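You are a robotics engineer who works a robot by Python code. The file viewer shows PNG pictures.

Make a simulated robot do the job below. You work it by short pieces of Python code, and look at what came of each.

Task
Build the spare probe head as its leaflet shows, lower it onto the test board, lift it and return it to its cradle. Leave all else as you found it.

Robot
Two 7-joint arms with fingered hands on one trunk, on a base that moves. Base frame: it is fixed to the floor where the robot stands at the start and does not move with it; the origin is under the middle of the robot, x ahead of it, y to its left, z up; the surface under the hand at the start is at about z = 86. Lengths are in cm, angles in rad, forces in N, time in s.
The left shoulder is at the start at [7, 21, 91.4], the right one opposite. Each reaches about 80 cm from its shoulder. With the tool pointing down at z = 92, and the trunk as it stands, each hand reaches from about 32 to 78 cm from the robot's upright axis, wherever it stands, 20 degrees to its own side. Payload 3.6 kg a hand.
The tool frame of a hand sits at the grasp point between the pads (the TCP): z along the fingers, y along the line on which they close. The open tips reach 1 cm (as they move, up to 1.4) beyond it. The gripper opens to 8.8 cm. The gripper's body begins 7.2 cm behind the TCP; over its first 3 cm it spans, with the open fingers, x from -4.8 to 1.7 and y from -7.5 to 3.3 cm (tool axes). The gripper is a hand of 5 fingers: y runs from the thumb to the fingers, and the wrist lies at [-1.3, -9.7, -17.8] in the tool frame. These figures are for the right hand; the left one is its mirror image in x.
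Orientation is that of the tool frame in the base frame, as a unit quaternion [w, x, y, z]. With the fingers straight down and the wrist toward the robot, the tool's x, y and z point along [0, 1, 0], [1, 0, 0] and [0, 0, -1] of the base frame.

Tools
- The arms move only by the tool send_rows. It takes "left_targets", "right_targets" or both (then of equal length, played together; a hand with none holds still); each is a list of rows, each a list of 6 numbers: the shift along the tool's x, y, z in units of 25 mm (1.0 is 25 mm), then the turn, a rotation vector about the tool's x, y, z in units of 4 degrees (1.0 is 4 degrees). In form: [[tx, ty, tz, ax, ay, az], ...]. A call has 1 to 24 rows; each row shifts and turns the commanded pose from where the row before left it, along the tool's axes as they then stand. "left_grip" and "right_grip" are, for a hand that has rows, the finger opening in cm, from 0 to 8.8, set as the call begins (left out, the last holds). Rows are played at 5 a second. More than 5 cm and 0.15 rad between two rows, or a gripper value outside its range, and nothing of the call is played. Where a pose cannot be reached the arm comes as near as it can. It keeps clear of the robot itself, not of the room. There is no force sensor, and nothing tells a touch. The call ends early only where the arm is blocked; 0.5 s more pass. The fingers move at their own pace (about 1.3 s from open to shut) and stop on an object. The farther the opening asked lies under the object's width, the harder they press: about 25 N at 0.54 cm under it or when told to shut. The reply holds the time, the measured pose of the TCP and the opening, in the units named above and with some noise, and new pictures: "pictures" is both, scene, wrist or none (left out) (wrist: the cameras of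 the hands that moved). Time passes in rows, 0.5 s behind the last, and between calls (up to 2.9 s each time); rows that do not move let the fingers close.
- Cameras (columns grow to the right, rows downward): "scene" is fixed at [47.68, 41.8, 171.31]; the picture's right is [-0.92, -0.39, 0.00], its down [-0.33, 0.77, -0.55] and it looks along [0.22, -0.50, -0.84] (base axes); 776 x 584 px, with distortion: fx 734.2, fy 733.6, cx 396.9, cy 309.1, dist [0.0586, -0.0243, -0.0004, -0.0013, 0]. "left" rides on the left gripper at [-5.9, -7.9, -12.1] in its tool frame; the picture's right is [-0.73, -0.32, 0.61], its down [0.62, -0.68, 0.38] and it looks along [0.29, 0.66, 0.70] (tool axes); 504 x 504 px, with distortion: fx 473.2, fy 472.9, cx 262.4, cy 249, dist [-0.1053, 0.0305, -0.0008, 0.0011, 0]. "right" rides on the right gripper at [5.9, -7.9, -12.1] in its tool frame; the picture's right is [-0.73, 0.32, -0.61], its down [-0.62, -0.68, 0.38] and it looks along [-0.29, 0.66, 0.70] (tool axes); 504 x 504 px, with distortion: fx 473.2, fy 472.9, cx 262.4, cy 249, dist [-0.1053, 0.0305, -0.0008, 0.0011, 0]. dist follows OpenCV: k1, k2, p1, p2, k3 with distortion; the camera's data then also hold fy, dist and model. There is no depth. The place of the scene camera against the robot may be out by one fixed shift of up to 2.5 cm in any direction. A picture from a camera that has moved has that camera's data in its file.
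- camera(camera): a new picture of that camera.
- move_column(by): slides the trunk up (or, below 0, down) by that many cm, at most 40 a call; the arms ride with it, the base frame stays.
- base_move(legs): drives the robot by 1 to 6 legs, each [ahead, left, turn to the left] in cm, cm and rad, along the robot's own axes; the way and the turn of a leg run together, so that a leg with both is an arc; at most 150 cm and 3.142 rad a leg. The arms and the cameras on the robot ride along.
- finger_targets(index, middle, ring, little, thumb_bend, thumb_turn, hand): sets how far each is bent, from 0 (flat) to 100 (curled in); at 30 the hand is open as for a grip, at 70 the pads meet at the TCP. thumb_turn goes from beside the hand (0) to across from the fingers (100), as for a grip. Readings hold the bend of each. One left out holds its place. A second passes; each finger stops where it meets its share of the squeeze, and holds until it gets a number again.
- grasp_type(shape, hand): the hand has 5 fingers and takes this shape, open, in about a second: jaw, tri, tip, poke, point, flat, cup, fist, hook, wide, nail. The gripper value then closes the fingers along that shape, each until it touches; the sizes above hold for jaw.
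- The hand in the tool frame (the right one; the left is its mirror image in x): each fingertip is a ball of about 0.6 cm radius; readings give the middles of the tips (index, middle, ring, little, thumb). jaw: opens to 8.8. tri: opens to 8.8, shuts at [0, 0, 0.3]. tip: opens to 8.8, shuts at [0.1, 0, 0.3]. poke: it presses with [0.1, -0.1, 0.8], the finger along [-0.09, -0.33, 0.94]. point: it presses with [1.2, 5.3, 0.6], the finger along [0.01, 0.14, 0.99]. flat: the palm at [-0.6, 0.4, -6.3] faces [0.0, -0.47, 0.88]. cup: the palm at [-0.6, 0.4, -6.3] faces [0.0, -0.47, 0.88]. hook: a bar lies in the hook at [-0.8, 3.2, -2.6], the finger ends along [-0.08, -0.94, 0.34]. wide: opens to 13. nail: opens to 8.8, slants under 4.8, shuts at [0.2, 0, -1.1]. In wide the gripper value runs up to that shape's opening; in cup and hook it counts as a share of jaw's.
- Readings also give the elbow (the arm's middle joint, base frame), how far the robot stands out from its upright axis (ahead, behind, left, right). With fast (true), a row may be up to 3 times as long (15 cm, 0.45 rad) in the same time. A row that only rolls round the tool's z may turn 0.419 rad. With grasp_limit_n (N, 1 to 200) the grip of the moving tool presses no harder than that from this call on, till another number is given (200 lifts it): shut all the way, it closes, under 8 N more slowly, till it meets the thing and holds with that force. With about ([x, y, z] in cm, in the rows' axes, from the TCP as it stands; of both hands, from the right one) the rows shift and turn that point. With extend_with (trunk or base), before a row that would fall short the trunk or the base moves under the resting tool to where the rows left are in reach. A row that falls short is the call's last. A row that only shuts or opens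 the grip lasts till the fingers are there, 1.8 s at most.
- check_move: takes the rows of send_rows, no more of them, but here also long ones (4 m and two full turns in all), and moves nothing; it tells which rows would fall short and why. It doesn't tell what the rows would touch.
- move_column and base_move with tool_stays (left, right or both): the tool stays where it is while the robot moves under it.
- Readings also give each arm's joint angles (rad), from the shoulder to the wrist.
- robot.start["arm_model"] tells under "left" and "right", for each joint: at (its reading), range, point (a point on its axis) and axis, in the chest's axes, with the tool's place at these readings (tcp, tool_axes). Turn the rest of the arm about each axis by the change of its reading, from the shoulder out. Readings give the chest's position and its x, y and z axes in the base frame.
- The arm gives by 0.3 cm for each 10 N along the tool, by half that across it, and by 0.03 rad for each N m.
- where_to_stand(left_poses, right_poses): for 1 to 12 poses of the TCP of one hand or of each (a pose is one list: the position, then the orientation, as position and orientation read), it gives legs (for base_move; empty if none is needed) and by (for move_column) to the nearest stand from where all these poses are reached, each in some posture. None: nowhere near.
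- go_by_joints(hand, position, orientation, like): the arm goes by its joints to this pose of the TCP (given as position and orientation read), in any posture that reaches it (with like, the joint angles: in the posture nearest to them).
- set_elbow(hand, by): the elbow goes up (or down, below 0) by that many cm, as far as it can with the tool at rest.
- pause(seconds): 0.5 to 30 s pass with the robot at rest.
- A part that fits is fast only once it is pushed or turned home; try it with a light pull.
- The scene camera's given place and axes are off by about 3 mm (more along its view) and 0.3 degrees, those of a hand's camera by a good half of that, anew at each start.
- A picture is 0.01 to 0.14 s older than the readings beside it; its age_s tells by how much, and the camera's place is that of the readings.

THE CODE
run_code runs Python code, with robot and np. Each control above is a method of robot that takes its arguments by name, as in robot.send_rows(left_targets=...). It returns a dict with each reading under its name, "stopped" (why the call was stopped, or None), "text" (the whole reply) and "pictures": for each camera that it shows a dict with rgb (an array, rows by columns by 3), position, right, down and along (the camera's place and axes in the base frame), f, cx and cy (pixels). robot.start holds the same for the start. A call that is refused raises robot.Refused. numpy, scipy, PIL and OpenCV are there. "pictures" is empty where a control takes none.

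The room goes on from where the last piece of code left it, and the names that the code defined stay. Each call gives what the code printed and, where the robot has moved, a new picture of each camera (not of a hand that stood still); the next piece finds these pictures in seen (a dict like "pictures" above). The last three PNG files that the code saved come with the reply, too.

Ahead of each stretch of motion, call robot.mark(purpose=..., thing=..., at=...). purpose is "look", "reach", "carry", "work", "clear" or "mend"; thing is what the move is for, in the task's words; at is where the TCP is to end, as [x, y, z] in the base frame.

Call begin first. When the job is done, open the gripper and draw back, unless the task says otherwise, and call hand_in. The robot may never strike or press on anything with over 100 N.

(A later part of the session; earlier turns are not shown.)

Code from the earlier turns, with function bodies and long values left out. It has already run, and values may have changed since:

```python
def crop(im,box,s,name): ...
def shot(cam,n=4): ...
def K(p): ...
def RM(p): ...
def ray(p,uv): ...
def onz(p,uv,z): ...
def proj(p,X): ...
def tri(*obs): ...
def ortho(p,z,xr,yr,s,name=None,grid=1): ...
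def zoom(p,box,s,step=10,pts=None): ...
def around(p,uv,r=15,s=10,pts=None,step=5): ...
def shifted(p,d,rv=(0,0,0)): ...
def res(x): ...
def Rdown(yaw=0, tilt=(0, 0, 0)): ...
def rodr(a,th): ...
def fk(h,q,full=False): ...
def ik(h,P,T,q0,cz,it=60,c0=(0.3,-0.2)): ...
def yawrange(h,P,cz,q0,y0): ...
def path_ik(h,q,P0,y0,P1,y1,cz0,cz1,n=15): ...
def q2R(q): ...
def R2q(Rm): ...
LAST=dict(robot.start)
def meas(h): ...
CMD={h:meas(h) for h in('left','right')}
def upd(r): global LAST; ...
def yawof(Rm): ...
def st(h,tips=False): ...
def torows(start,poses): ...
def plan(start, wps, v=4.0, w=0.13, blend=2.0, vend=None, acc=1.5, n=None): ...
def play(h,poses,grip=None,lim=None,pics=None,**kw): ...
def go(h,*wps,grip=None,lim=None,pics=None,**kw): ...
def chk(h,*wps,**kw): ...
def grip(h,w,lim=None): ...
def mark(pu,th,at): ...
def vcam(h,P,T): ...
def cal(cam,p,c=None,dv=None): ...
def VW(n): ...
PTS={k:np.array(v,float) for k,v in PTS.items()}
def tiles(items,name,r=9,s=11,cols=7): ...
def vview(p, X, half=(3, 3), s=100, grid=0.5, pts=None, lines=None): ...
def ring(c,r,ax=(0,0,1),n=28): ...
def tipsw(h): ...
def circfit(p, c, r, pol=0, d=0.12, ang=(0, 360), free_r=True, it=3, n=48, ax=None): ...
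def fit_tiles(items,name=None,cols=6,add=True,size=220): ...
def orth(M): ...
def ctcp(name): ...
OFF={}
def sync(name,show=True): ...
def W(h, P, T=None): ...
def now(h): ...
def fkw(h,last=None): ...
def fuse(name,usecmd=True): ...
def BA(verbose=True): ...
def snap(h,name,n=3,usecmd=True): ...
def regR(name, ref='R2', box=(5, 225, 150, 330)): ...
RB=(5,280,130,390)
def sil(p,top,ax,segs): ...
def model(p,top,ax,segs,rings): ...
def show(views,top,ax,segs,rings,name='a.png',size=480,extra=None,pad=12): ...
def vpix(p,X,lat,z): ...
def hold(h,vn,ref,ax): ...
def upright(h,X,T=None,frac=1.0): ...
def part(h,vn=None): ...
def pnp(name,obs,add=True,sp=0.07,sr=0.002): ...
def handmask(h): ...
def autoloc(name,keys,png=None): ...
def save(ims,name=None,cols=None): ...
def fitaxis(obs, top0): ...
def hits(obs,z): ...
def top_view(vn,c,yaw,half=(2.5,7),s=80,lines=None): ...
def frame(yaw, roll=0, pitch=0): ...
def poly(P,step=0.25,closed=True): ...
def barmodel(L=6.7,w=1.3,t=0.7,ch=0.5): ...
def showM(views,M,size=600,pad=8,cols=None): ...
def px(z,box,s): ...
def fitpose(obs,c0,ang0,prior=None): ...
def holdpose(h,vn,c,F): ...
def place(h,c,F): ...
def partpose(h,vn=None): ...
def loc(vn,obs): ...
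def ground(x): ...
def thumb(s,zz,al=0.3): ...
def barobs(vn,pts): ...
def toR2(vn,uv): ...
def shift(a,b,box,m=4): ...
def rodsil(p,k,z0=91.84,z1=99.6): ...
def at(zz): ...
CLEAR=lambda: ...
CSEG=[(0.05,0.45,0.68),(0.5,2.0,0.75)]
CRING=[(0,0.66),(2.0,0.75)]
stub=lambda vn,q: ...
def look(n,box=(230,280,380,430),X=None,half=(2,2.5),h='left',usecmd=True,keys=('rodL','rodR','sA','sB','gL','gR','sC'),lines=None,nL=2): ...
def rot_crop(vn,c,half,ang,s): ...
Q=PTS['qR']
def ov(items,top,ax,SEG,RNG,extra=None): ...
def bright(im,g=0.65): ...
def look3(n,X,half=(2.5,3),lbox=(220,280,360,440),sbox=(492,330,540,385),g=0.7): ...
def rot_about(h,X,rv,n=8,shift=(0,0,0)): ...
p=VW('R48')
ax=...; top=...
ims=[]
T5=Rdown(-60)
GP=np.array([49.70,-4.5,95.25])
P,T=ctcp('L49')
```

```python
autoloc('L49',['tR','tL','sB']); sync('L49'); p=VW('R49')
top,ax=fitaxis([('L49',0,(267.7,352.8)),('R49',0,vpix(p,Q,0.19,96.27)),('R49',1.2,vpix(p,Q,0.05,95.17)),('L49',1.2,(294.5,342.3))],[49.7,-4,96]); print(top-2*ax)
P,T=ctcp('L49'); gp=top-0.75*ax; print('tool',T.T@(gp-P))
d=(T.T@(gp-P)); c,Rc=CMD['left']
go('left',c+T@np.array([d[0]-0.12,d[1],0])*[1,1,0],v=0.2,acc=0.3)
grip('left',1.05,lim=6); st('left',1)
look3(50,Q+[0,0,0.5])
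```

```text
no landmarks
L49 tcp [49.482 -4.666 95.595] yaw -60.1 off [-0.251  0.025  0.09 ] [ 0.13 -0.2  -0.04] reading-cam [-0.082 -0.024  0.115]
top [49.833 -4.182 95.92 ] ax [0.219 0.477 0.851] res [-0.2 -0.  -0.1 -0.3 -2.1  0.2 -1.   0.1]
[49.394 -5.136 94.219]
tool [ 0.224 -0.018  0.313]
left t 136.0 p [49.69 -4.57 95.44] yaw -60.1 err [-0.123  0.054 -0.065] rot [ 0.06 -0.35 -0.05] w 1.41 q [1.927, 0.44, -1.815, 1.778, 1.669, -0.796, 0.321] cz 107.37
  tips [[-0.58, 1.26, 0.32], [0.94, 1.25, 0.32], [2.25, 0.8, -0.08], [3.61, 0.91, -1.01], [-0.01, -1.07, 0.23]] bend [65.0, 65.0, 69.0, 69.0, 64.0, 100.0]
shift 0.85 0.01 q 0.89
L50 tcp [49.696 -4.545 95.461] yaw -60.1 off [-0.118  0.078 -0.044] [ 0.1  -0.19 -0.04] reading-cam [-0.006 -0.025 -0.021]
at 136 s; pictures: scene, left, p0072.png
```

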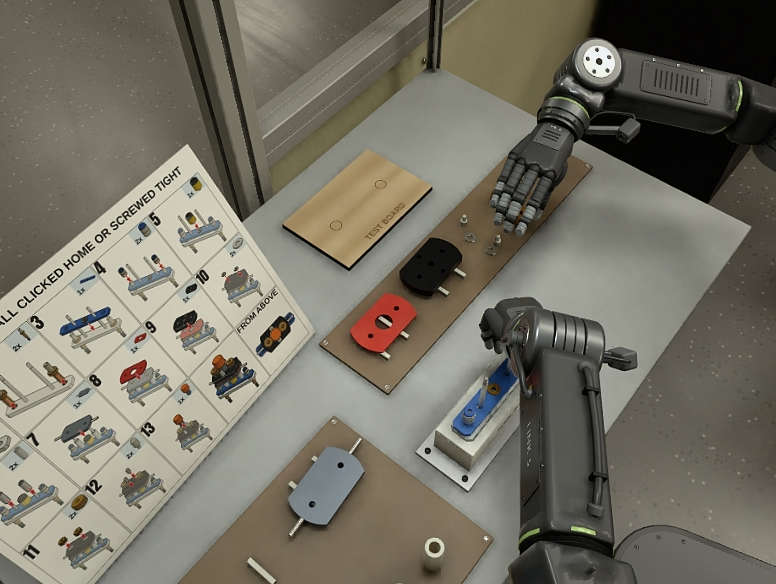

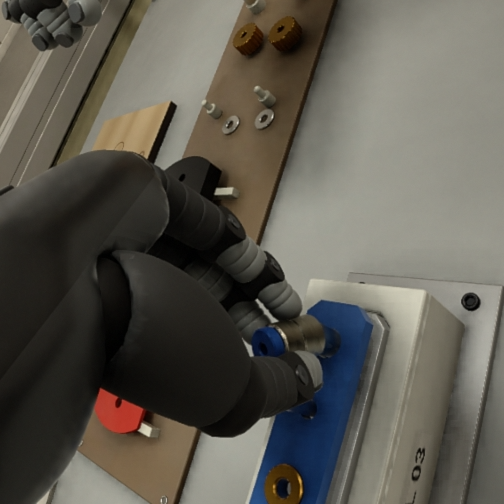

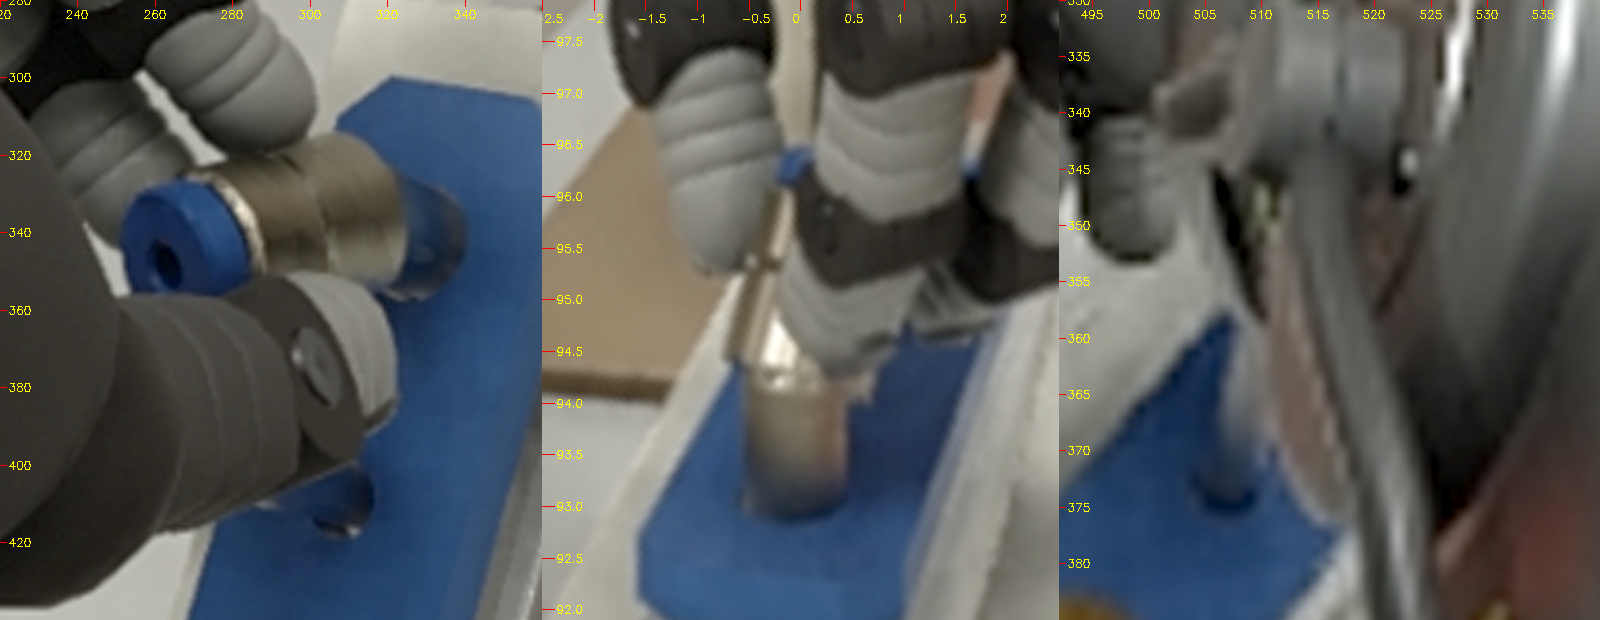

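```python
p=VW('R50')
top,ax=fitaxis([('L50',0,(263,347.5)),('R50',0,vpix(p,Q,0.5,96.2)),('R50',2.0,vpix(p,Q,0.0,94.2)),('L50',2.0,(308,337))],[49.7,-4,96]); bt=top-2*ax; print(bt)
rv=np.cross(ax,[0,0,1.]); ang=np.degrees(np.arcsin(np.linalg.norm(rv))); rv=rv/np.linalg.norm(rv)*ang; print(rv)
ps=rot_about('left',bt+[0,0,0.1],rv*0.9,10,shift=(0,0,0.05))
print(robot.check_move(left_targets=torows(CMD['left'],ps))['text'])
ov((('L50',(235,300,345,380),6),('R50',(65,175,135,245),8)),top,ax,CSEG,CRING+[(1.2,0.75)])
```

```text
top [50.177 -4.222 95.872] ax [0.275 0.379 0.884] res [ 0.1 -0.   0.4 -0.3  0.6  0.4  0.5 -0. ]
[49.628 -4.981 94.105]
[ 22.628 -16.374   0.   ]
every row is in reach
left fingertips at the last pose, as now bent (base frame): [[49.6, -6.3, 95.0], [50.7, -5.6, 95.5], [51.5, -4.8, 96.4], [52.4, -4.6, 97.8], [48.7, -4.1, 95.7]]
at 136 s; pictures: scene, p0073.png
```

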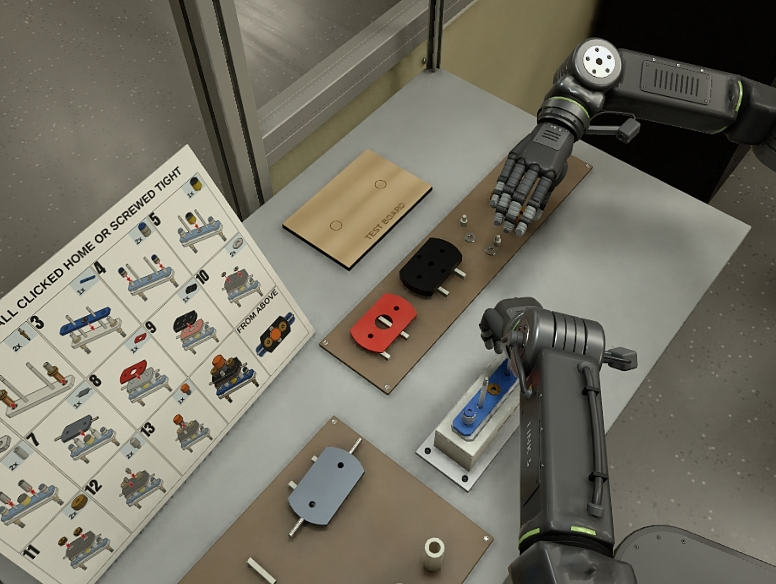

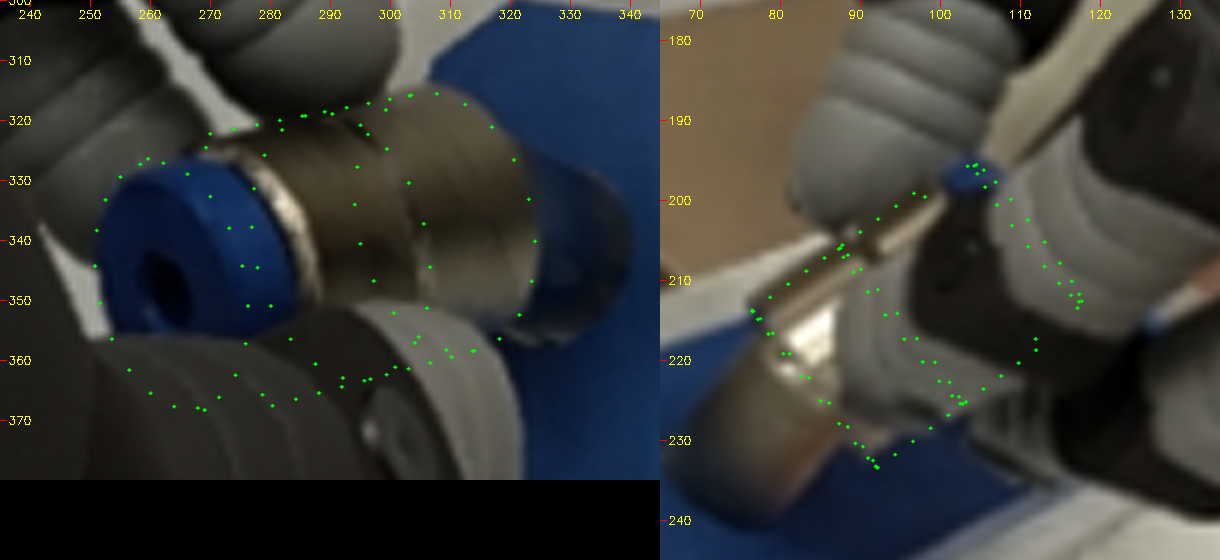

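```python
ps=rot_about('left',bt+[0,0,0.1],rv*0.92,11,shift=(-0.05,-0.09,0.05))
play('left',ps); st('left',1)
look3(51,Q+[0,0,0.5])
```

```text
left t 138.8 p [49.16 -5.26 95.65] yaw -58.0 err [-0.261 -0.074  0.049] rot [ 0.09 -0.17 -0.07] w 1.05 q [2.107, 0.208, -1.934, 1.822, 1.424, -0.995, 0.532] cz 107.44
  tips [[-0.6, 1.09, 0.27], [0.83, 1.08, 0.32], [2.35, 0.68, -0.06], [3.52, 0.83, -0.98], [-0.01, -1.07, 0.23]] bend [65.0, 65.0, 70.0, 70.0, 65.0, 100.0]
shift 0.75 0.08 q 0.88
L51 tcp [49.235 -5.197 95.646] yaw -58.0 off [-0.186 -0.011  0.045] [ 0.05 -0.14 -0.  ] reading-cam [-0.075 -0.063  0.004]
at 139 s; pictures: scene, left, p0074.png
```

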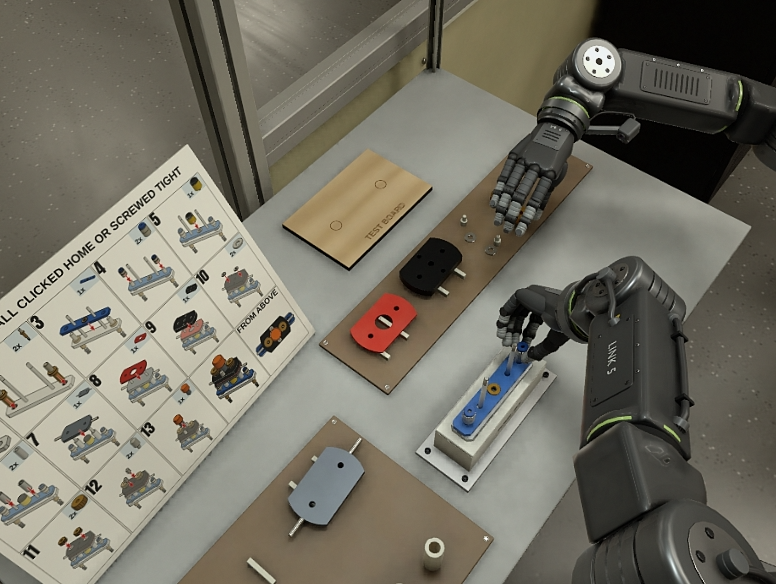

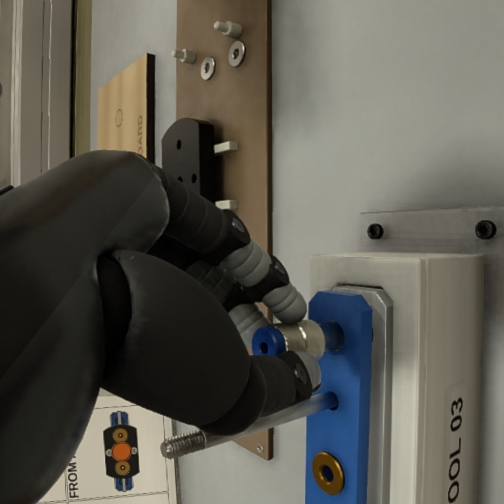

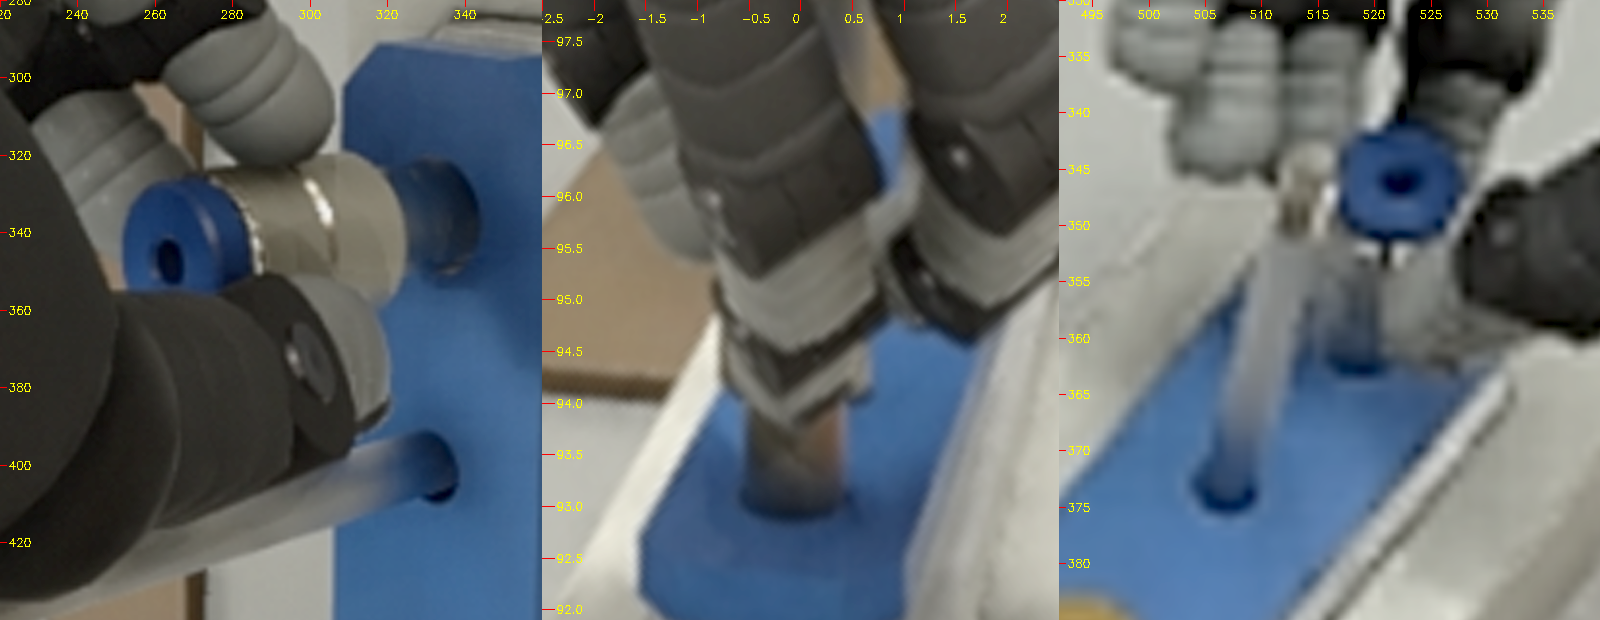

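```python
print(tri((VW('L51'),(263.5,347.5)),(VW('S51'),(522.3,346))))
mark('work','second blue fitting',[49.3,-5.2,95.0])
c,Rc=CMD['left']
go('left',c+[0.05,0,-0.7],v=0.2,acc=0.3); st('left',1)
look3(52,Q+[0,0,0.5])
```

```text
(array([49.483, -5.053, 96.304]), [array([0.2, 0.2]), array([ 0. , -0.1])])
left t 140.3 p [49.15 -5.16 94.99] yaw -57.9 err [-0.321  0.026  0.089] rot [ 0.04 -0.08  0.06] w 0.88 q [2.093, 0.206, -1.943, 1.824, 1.407, -0.988, 0.543] cz 107.44
  tips [[-0.47, 1.06, 0.42], [0.83, 1.08, 0.32], [2.36, 0.53, 0.0], [3.6, 0.73, -1.0], [0.02, -1.22, 0.29]] bend [65.0, 65.0, 70.0, 70.0, 66.0, 100.0]
shift 1.04 -0.11 q 0.88
L52 tcp [49.267 -5.146 94.947] yaw -57.9 off [-0.205  0.04   0.046] [ 0.06 -0.08  0.08] reading-cam [-0.117 -0.014  0.043]
at 140 s; pictures: scene, left, p0075.png
```

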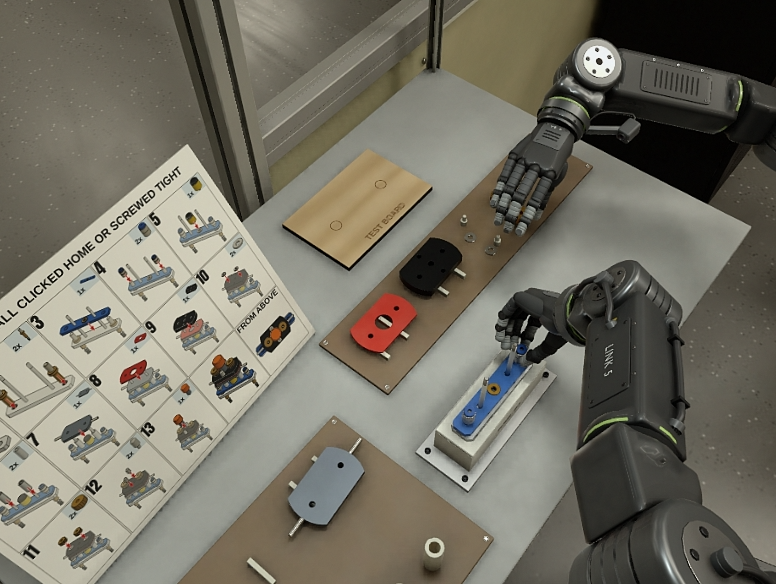

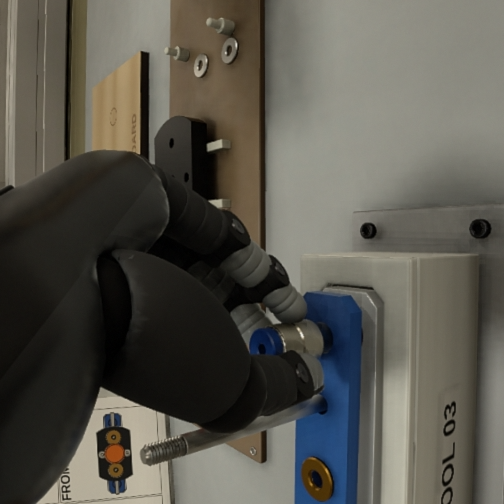

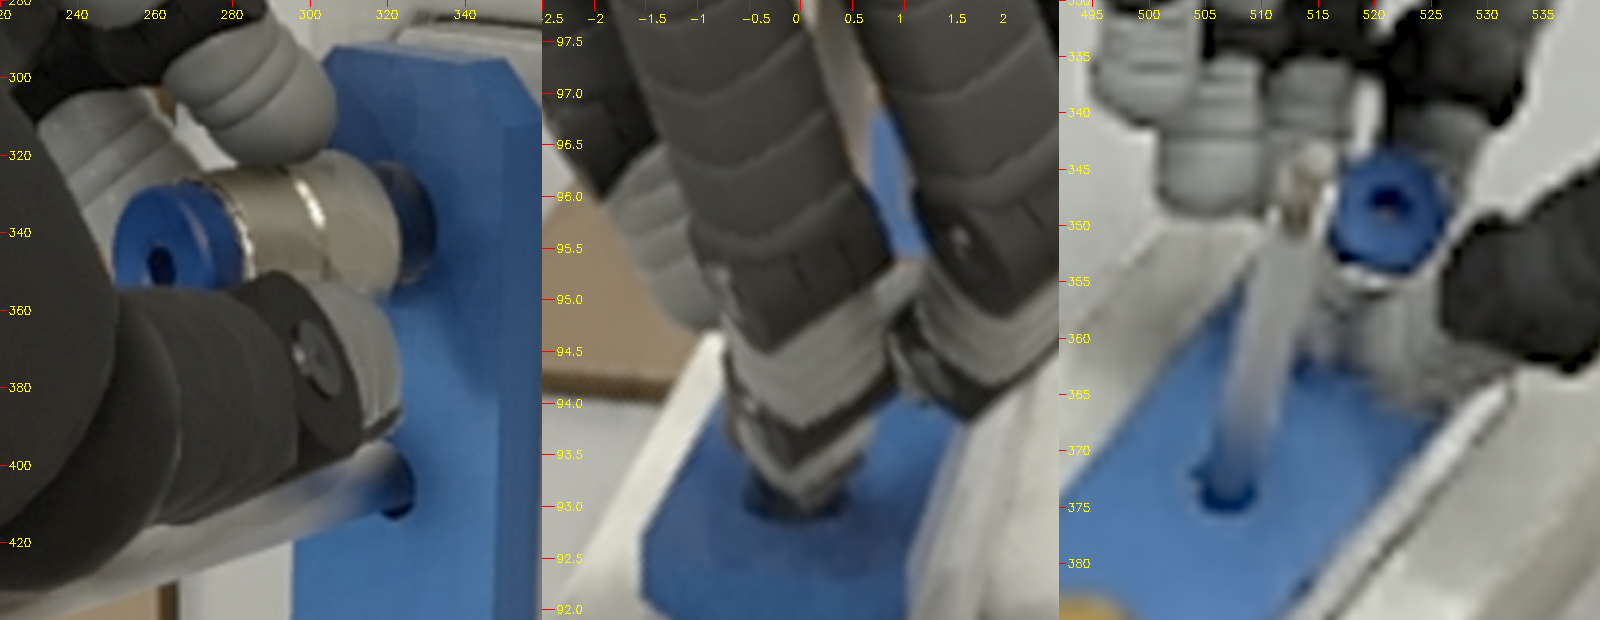

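```python
X,e=tri((VW('L52'),(261.3,348.7)),(VW('S52'),(521.3,348.2))); print(X,e)
T6=Rdown(-47); PT6=np.array([0.1,0.05,0.3])
c,Rc=CMD['left']
go('left',c+[0,0,0.1],W('left',X+[0,0,1.4]-T6@PT6,T6),grip=2.1,v=0.5,w=0.08,acc=0.15,blend=0.05)
grip('left',0.0,lim=25); st('left',1)
look3(53,Q+[0,0,0.5])
P,T=ctcp('L53'); print(P+np.array(LAST['left_fingertips'])@T.T)
```

```text
[49.505 -5.014 95.743] [array([-0.9, -0.8]), array([0. , 0.3])]
left t 143.8 p [49.29 -5.05 97.48] yaw -47.1 err [-0.313  0.036  0.082] rot [ 0.31 -0.1   0.  ] w 0.0 q [2.018, 0.398, -1.841, 1.822, 1.548, -0.857, 0.693] cz 107.42
  tips [[-0.47, 0.36, 0.4], [0.96, 0.34, 0.31], [2.26, 0.35, -0.01], [3.59, 0.42, -0.95], [0.15, -0.11, 0.3]] bend [69.0, 71.0, 71.0, 71.0, 70.0, 100.0]
shift 0.86 0.01 q 0.91
L53 tcp [49.374 -5.025 97.439] yaw -47.0 off [-0.228  0.061  0.041] [ 0.26 -0.06  0.04] reading-cam [-0.084 -0.025  0.041]
[[49.276 -5.607 97.037]
 [50.309 -4.619 97.13 ]
 [51.267 -3.741 97.453]
 [52.288 -2.889 98.396]
 [49.409 -4.841 97.139]]
at 144 s; pictures: scene, left, p0076.png
```

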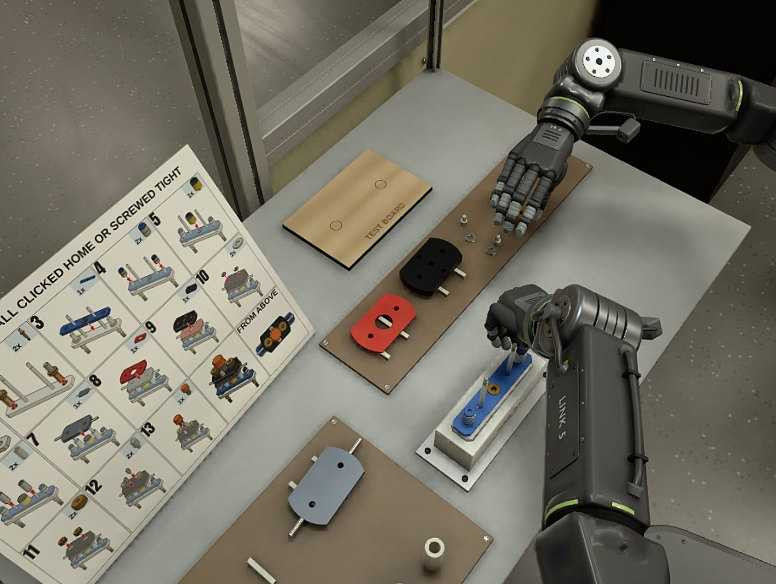

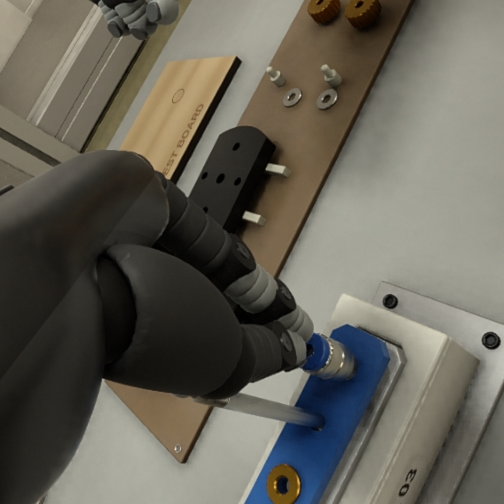

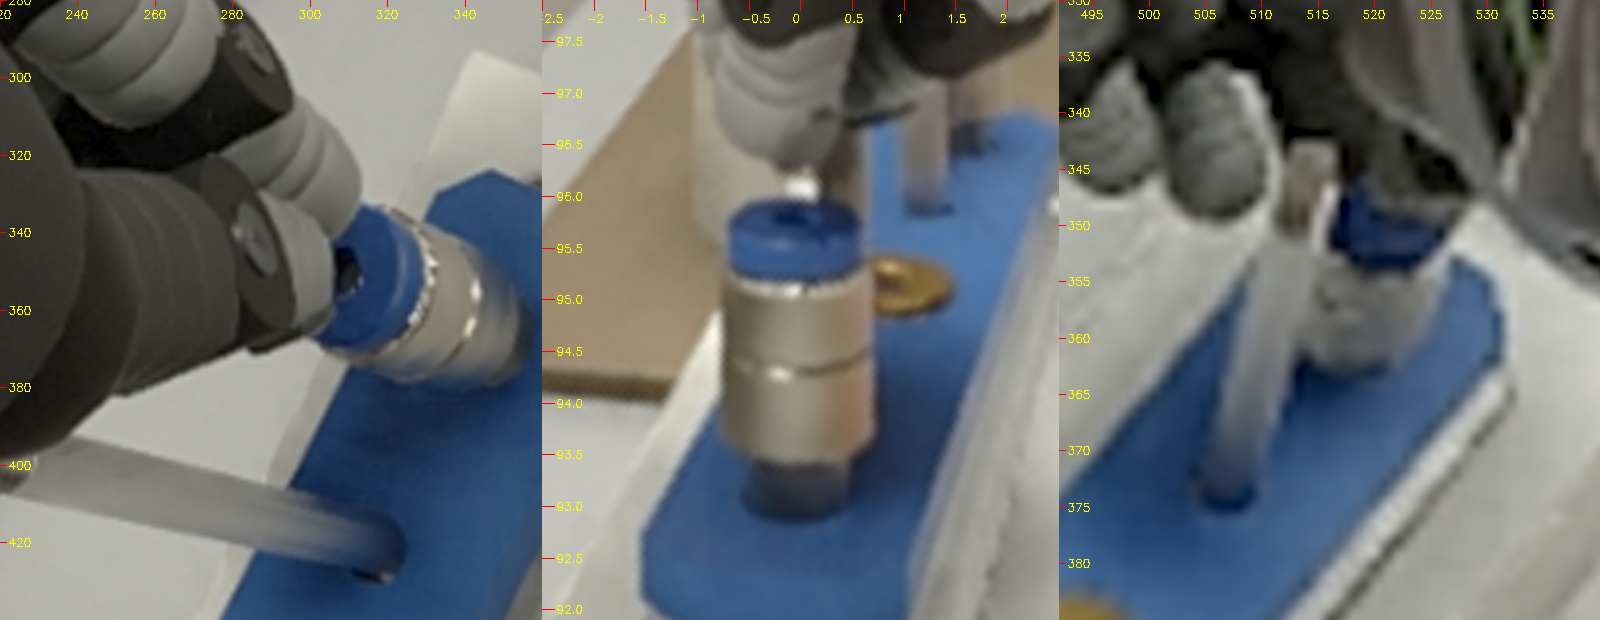

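```python
c,Rc=CMD['left']
go('left',c+[0.05,-0.05,-1.75],v=0.3,acc=0.3); st('left',1)
snap('right','R54',2); regR('R54',box=RB)
go('left',c+[0.05,-0.05,-0.3],v=0.5,acc=0.5); st('left',1)
snap('right','R55',3); regR('R55',box=RB)
save([bright(vview(VW(n),Q+[0,0,0.2],(2,2.5),125)) for n in('R53','R54','R55')])
```

```text
left t 145.6 p [49.49 -5.27 96.46] yaw -47.1 err [-0.163 -0.134  0.812] rot [-0.48 -0.29  0.  ] w 0.0 q [2.005, 0.393, -1.866, 1.82, 1.517, -0.819, 0.712] cz 107.49
  tips [[-0.54, -0.09, 0.18], [0.75, 0.68, 0.19], [2.26, 0.35, -0.01], [3.59, 0.42, -0.95], [0.06, 0.45, -0.06]] bend [71.0, 70.0, 71.0, 71.0, 70.0, 100.0]
shift 1.86 1.18 q 0.88
left t 146.8 p [49.36 -5.05 97.26] yaw -47.1 err [-0.293  0.086  0.162] rot [0.01 0.03 0.  ] w 0.0 q [2.014, 0.396, -1.85, 1.815, 1.546, -0.843, 0.691] cz 107.45
  tips [[-0.56, -0.04, 0.31], [0.8, 0.57, 0.3], [2.26, 0.35, -0.01], [3.59, 0.42, -0.95], [0.08, 0.45, -0.09]] bend [71.0, 70.0, 71.0, 71.0, 70.0, 100.0]
shift 0.82 0.68 q 0.88
at 147 s; pictures: scene, p0077.png
```

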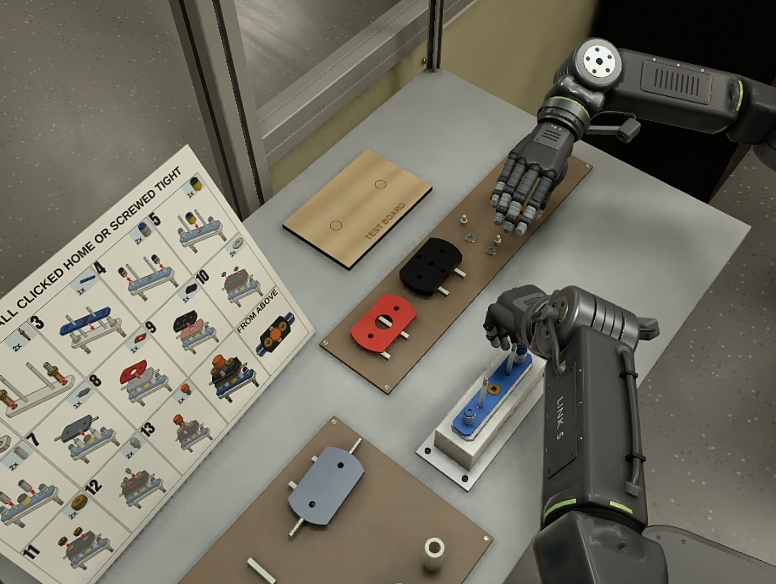

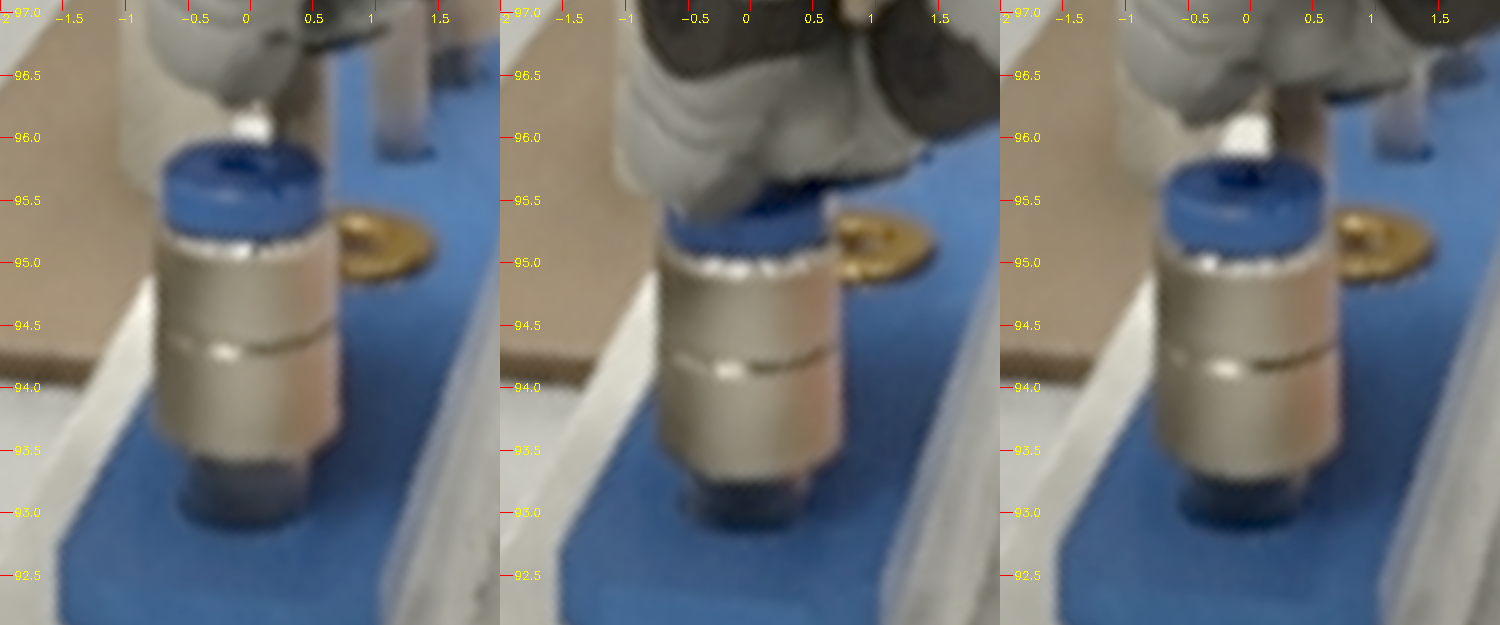

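```python
X,e=tri((VW('L1'),(356.5,457)),(VW('R2'),(145.5,171.5))); print(X,e,[onz(VW('L1'),(356.5,457),zz) for zz in(89,90,91)])
PTS['yl']=onz(VW('L1'),(356.5,457),X[2] if 88.5<X[2]<92 else 90)
mark('reach','yellow part',PTS['yl']-[0,0,1])
c,Rc=CMD['left']; T3=Rdown(-15); OFF['left']=(np.array([-0.15,0.05,0.08]),np.eye(3))
G=PTS['yl']+[0,0,3.2]
ps=plan(CMD['left'],[(c+[0,0,5.5],Rc),W('left',G+[-1,-8,8],T3),W('left',G+[0,0,2],T3),W('left',G,T3)],v=3.8,blend=2.2)
print([p[0].round(1).tolist() for p in ps])
play('left',ps[:2]+ps[2:],grip=None) if False else None
```

```text
[54.736 33.94  89.577] [array([-0.8, -0.8]), array([-0.7, -0.2])] [array([54.858, 34.119, 89.   ]), array([54.469, 33.792, 90.   ]), array([54.08 , 33.465, 91.   ])]
[[49.7, -5.1, 98.2], [49.7, -5.1, 101.0], [49.9, -3.0, 102.5], [50.4, 0.7, 102.2], [50.9, 4.5, 102.0], [51.4, 8.2, 101.8], [51.9, 12.0, 101.5], [52.4, 15.7, 101.3], [52.9, 19.5, 101.1], [53.4, 23.2, 100.9], [53.9, 26.7, 100.0], [54.3, 29.7, 97.9], [54.6, 32.1, 96.1], [54.8, 33.7, 94.6], [54.8, 33.9, 93.3], [54.8, 33.9, 92.7]]
at 147 s; pictures: none, as the robot has not moved
```

```python
ps=plan(CMD['left'],[(c+[0,0,6.5],Rc),W('left',G+[-1,-8,8],T3),W('left',G+[0,0,2],T3),W('left',G,T3)],v=3.8,blend=2.2)
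play('left',ps,grip=4.0); st('left',1)
snap('left','L56',3); snap('right','R56',3); regR('R56',box=RB); snap('scene','S56',4); sync('L56')
save([zoom(VW('L56'),(230,270,430,470),3.2,20),bright(vview(VW('R56'),PTS['yl']-[0,0,1],(2,2.5),125)),zoom(VW('S56'),(450,335,540,440),6,10)])
```

```text
left t 151.2 p [54.65 33.91 92.76] yaw -15.1 err [-0.133  0.03   0.063] rot [-0.05  0.25 -0.11] w 3.89 q [2.065, 1.241, -2.066, 1.794, 1.525, -0.892, 0.319] cz 107.23
  tips [[-0.49, 2.55, 0.3], [0.84, 2.58, 0.29], [2.34, 2.55, 0.1], [3.55, 2.84, -0.98], [0.05, -2.52, 0.18]] bend [52.0, 52.0, 52.0, 52.0, 54.0, 100.0]
shift 0.19 1.1 q 0.98
L56 tcp [54.626 33.909 92.695] yaw -15.0 off [-0.157  0.029 -0.002] [ 0.05  0.16 -0.03] reading-cam [0.024 0.001 0.065]
at 151 s; pictures: scene, left, p0078.png
```

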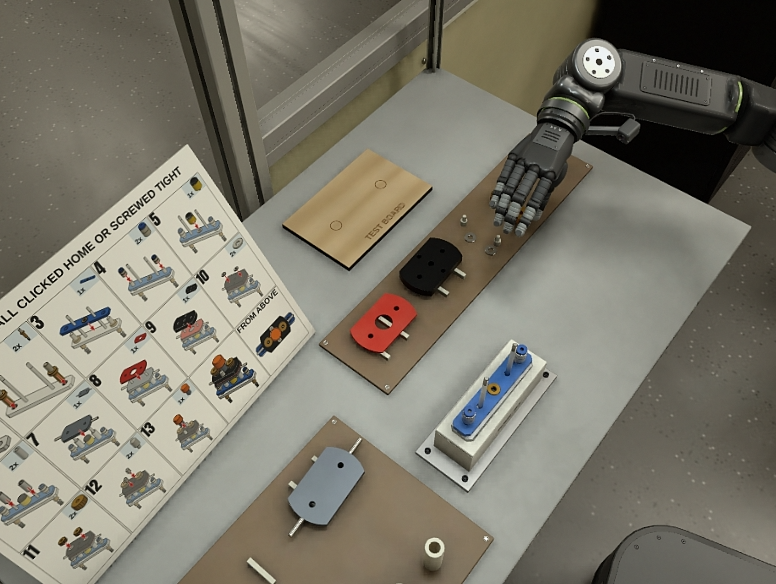

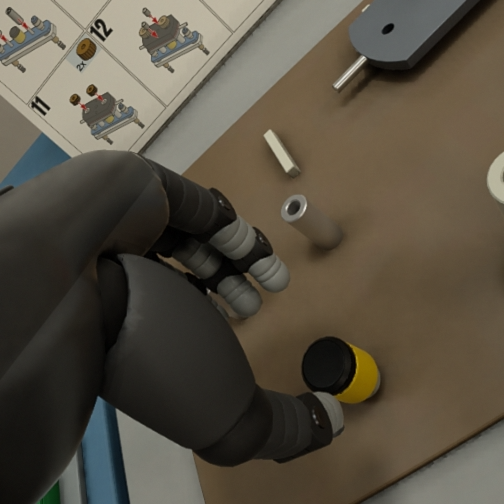

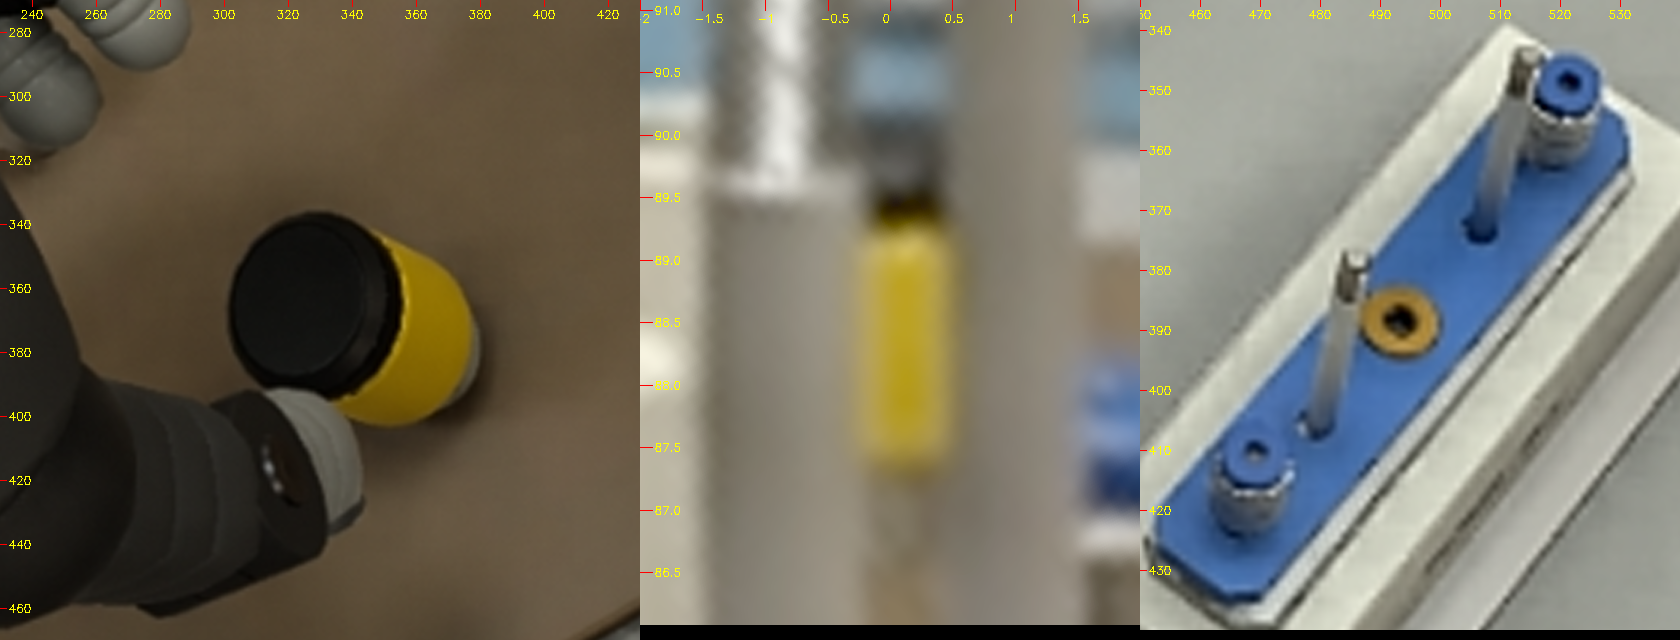

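```python
X,e=tri((VW('L1'),(356.5,457)),(VW('L56'),(323.3,363.8)),(VW('R56'),vpix(VW('R56'),PTS['yl'],0.1,90.05))); print(X,e)
Y=onz(VW('L56'),(323.3,363.8),90.1); print(Y,circfit(VW('L56'),Y,0.92,d=0.15))
PTS['yl']=Y; VC=np.array([0.1,0,0.3])
G=np.r_[Y[:2],88.95]-T3@VC
go('left',W('left',G,T3),grip=3.4,v=1.2,acc=0.8)
grip('left',1.45,lim=10); st('left',1); snap('left','L57',1)
mark('carry','yellow part',[50.9,-0.3,95])
PTS['ins']=np.array([50.97,-0.12,93.2])
c=CMD['left'][0]; T4=Rdown(-22); OFF['left']=(np.array([-0.15,0.0,0.08]),np.eye(3))
tg=PTS['ins']+[0,0,1.25+1.0+1.0]-T4@VC
ps=plan(CMD['left'],[c+[0,0,3],c+[-0.5,-5,13],W('left',tg+[0,0,6.8],T4),W('left',tg,T4)],v=3.6,acc=1.1,blend=2.6)
print([p[0].round(1).tolist() for p in ps])
play('left',ps); st('left',1)
look3(58,PTS['ins']+[0,0,2.0],lbox=(230,270,400,440),sbox=(470,355,520,410))
```

```text
[54.609 33.986 89.961] [array([-2.2,  0.4]), array([ 2.2, -3.7]), array([-1.1, -0.2])]
[54.493 34.105 90.1  ] (array([54.424, 34.061, 90.1  ]), np.float64(1.0396263215144586))
left t 154.0 p [54.53 34.02 89.36] yaw -15.1 err [-0.093  0.04   0.108] rot [ 0.    0.41 -0.15] w 1.77 q [1.997, 1.253, -2.084, 1.808, 1.464, -0.819, 0.344] cz 107.23
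  tips [[-0.5, 1.27, 0.3], [0.99, 1.4, 0.35], [2.32, 0.78, 0.09], [3.54, 0.99, -1.04], [-0.01, -1.4, 0.2]] bend [64.0, 63.0, 68.0, 68.0, 61.0, 100.0]
[[54.6, 34.0, 90.2], [54.6, 33.8, 92.3], [54.5, 32.5, 95.2], [54.3, 30.9, 98.4], [54.1, 29.1, 101.3], [53.8, 26.2, 102.4], [53.5, 22.6, 102.5], [53.1, 19.0, 102.7], [52.7, 15.5, 102.8], [52.3, 11.9, 103.0], [52.0, 8.4, 103.1], [51.6, 4.8, 103.3], [51.3, 1.5, 103.3], [51.1, -0.0, 102.1], [51.1, -0.2, 100.0], [51.1, -0.2, 98.3], [51.1, -0.2, 97.2], [51.1, -0.2, 96.7]]
left t 158.7 p [50.92 -0.12 96.7 ] yaw -22.3 err [-0.163  0.093  0.03 ] rot [ 0.03  0.16 -0.27] w 1.71 q [2.094, 0.442, -1.941, 1.908, 1.365, -0.988, 1.199] cz 107.35
  tips [[-0.5, 1.27, 0.3], [0.98, 1.3, 0.33], [2.32, 0.78, 0.09], [3.54, 0.99, -1.04], [-0.01, -1.4, 0.2]] bend [65.0, 63.0, 68.0, 69.0, 61.0, 100.0]
shift 0.83 0.04 q 0.97
L58 tcp [50.989 -0.147 96.727] yaw -22.1 off [-0.093  0.066  0.057] [ 0.04  0.12 -0.13] reading-cam [-0.069  0.027 -0.027]
at 159 s; pictures: scene, left, p0079.png
```

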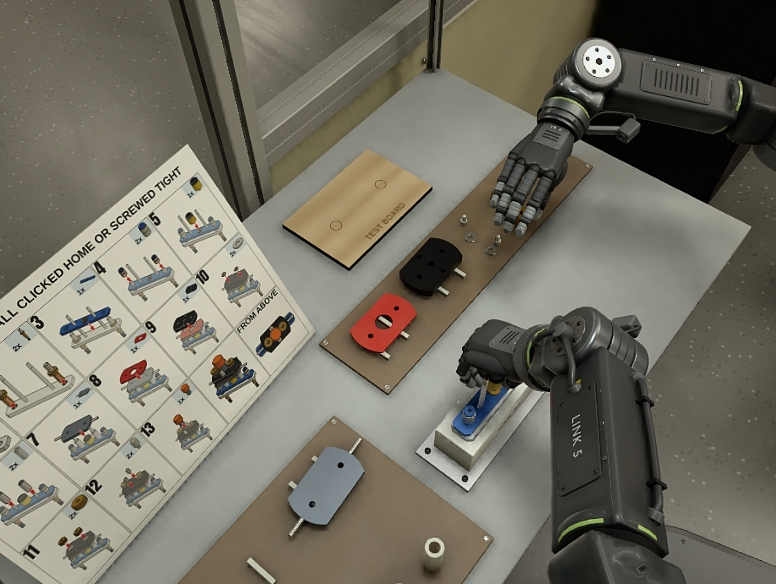

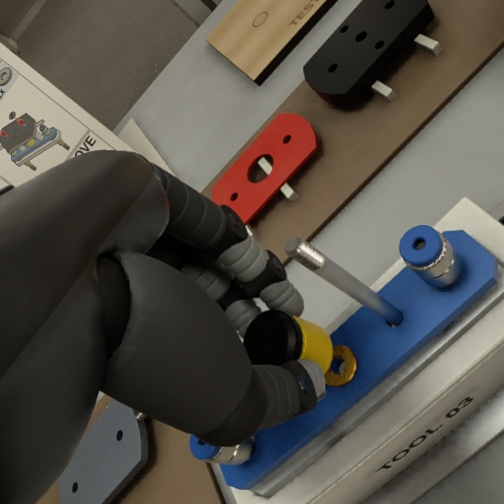

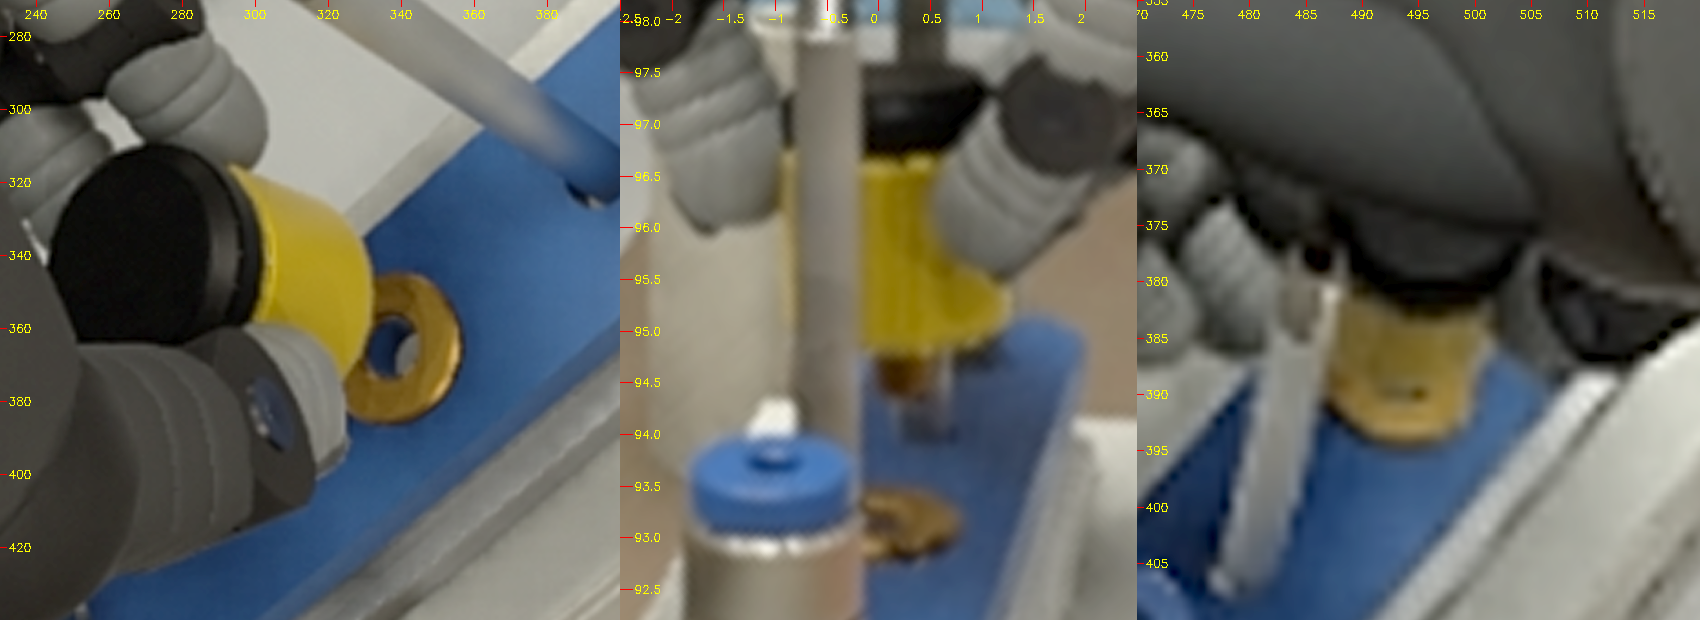

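```python
snap('right','R58',8); regR('R58',box=RB); autoloc('L58',['tL','sA','gR','gL','rodR']); sync('L58')
p=VW('R58'); I0=PTS['ins'].copy()
I,e=tri((VW('L58'),(336.2,365)),(p,vpix(p,I0,0.01,93.15))); print('insert',I,e,'scene',onz(VW('S56'),(493.3,388.2),93.17))
top,ax=fitaxis([('L58',0,(266.3,338)),('R58',0,vpix(p,I0,0.13,97.38)),('R58',2.95,vpix(p,I0,0.24,94.42)),('L58',2.3,(307.5,353))],[51,0,97.4])
YSEG=[(0.05,0.5,0.98),(0.55,2.3,1.08),(2.35,3.0,0.28)]; YRING=[(0,0.9),(0.52,1.08),(2.3,1.08),(3.0,0.28)]
print('tip',top-3*ax)
ov((('L58',(235,300,365,400),5.5),('R58',(95,160,170,240),8)),top,ax,YSEG,YRING,lambda vn:np.r_[ring(I,0.33,n=12),ring(I,0.8,n=16)])
save(bright(vview(p,I0+[0,0,1.3],(1,0.9),300),0.6))
```

```text
shift 0.83 0.04 q 0.97
L58 dv [-0.06 -0.09  0.04] [ 0.14  0.06 -0.06] {'tL': 0.1, 'gR': 0.2, 'gL': 0.2, 'rodR': 0.1}
L58 tcp [50.922 -0.193 96.768] yaw -22.1 off [-0.161  0.02   0.098] [ 0.18  0.14 -0.06] reading-cam [-0.002  0.073 -0.068]
insert [50.979 -0.077 93.129] [array([-0.2, -0.1]), array([-0.1, -0. ])] scene [50.999 -0.078 93.17 ]
top [51.107  0.031 97.299] ax [-0.005  0.033  0.999] res [ 0.1  0.1 -0.5  0.3 -1.4 -0.4 -0.9 -0.6]
tip [51.123 -0.069 94.301]
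at 159 s; pictures: p0080.png, p0081.png
```

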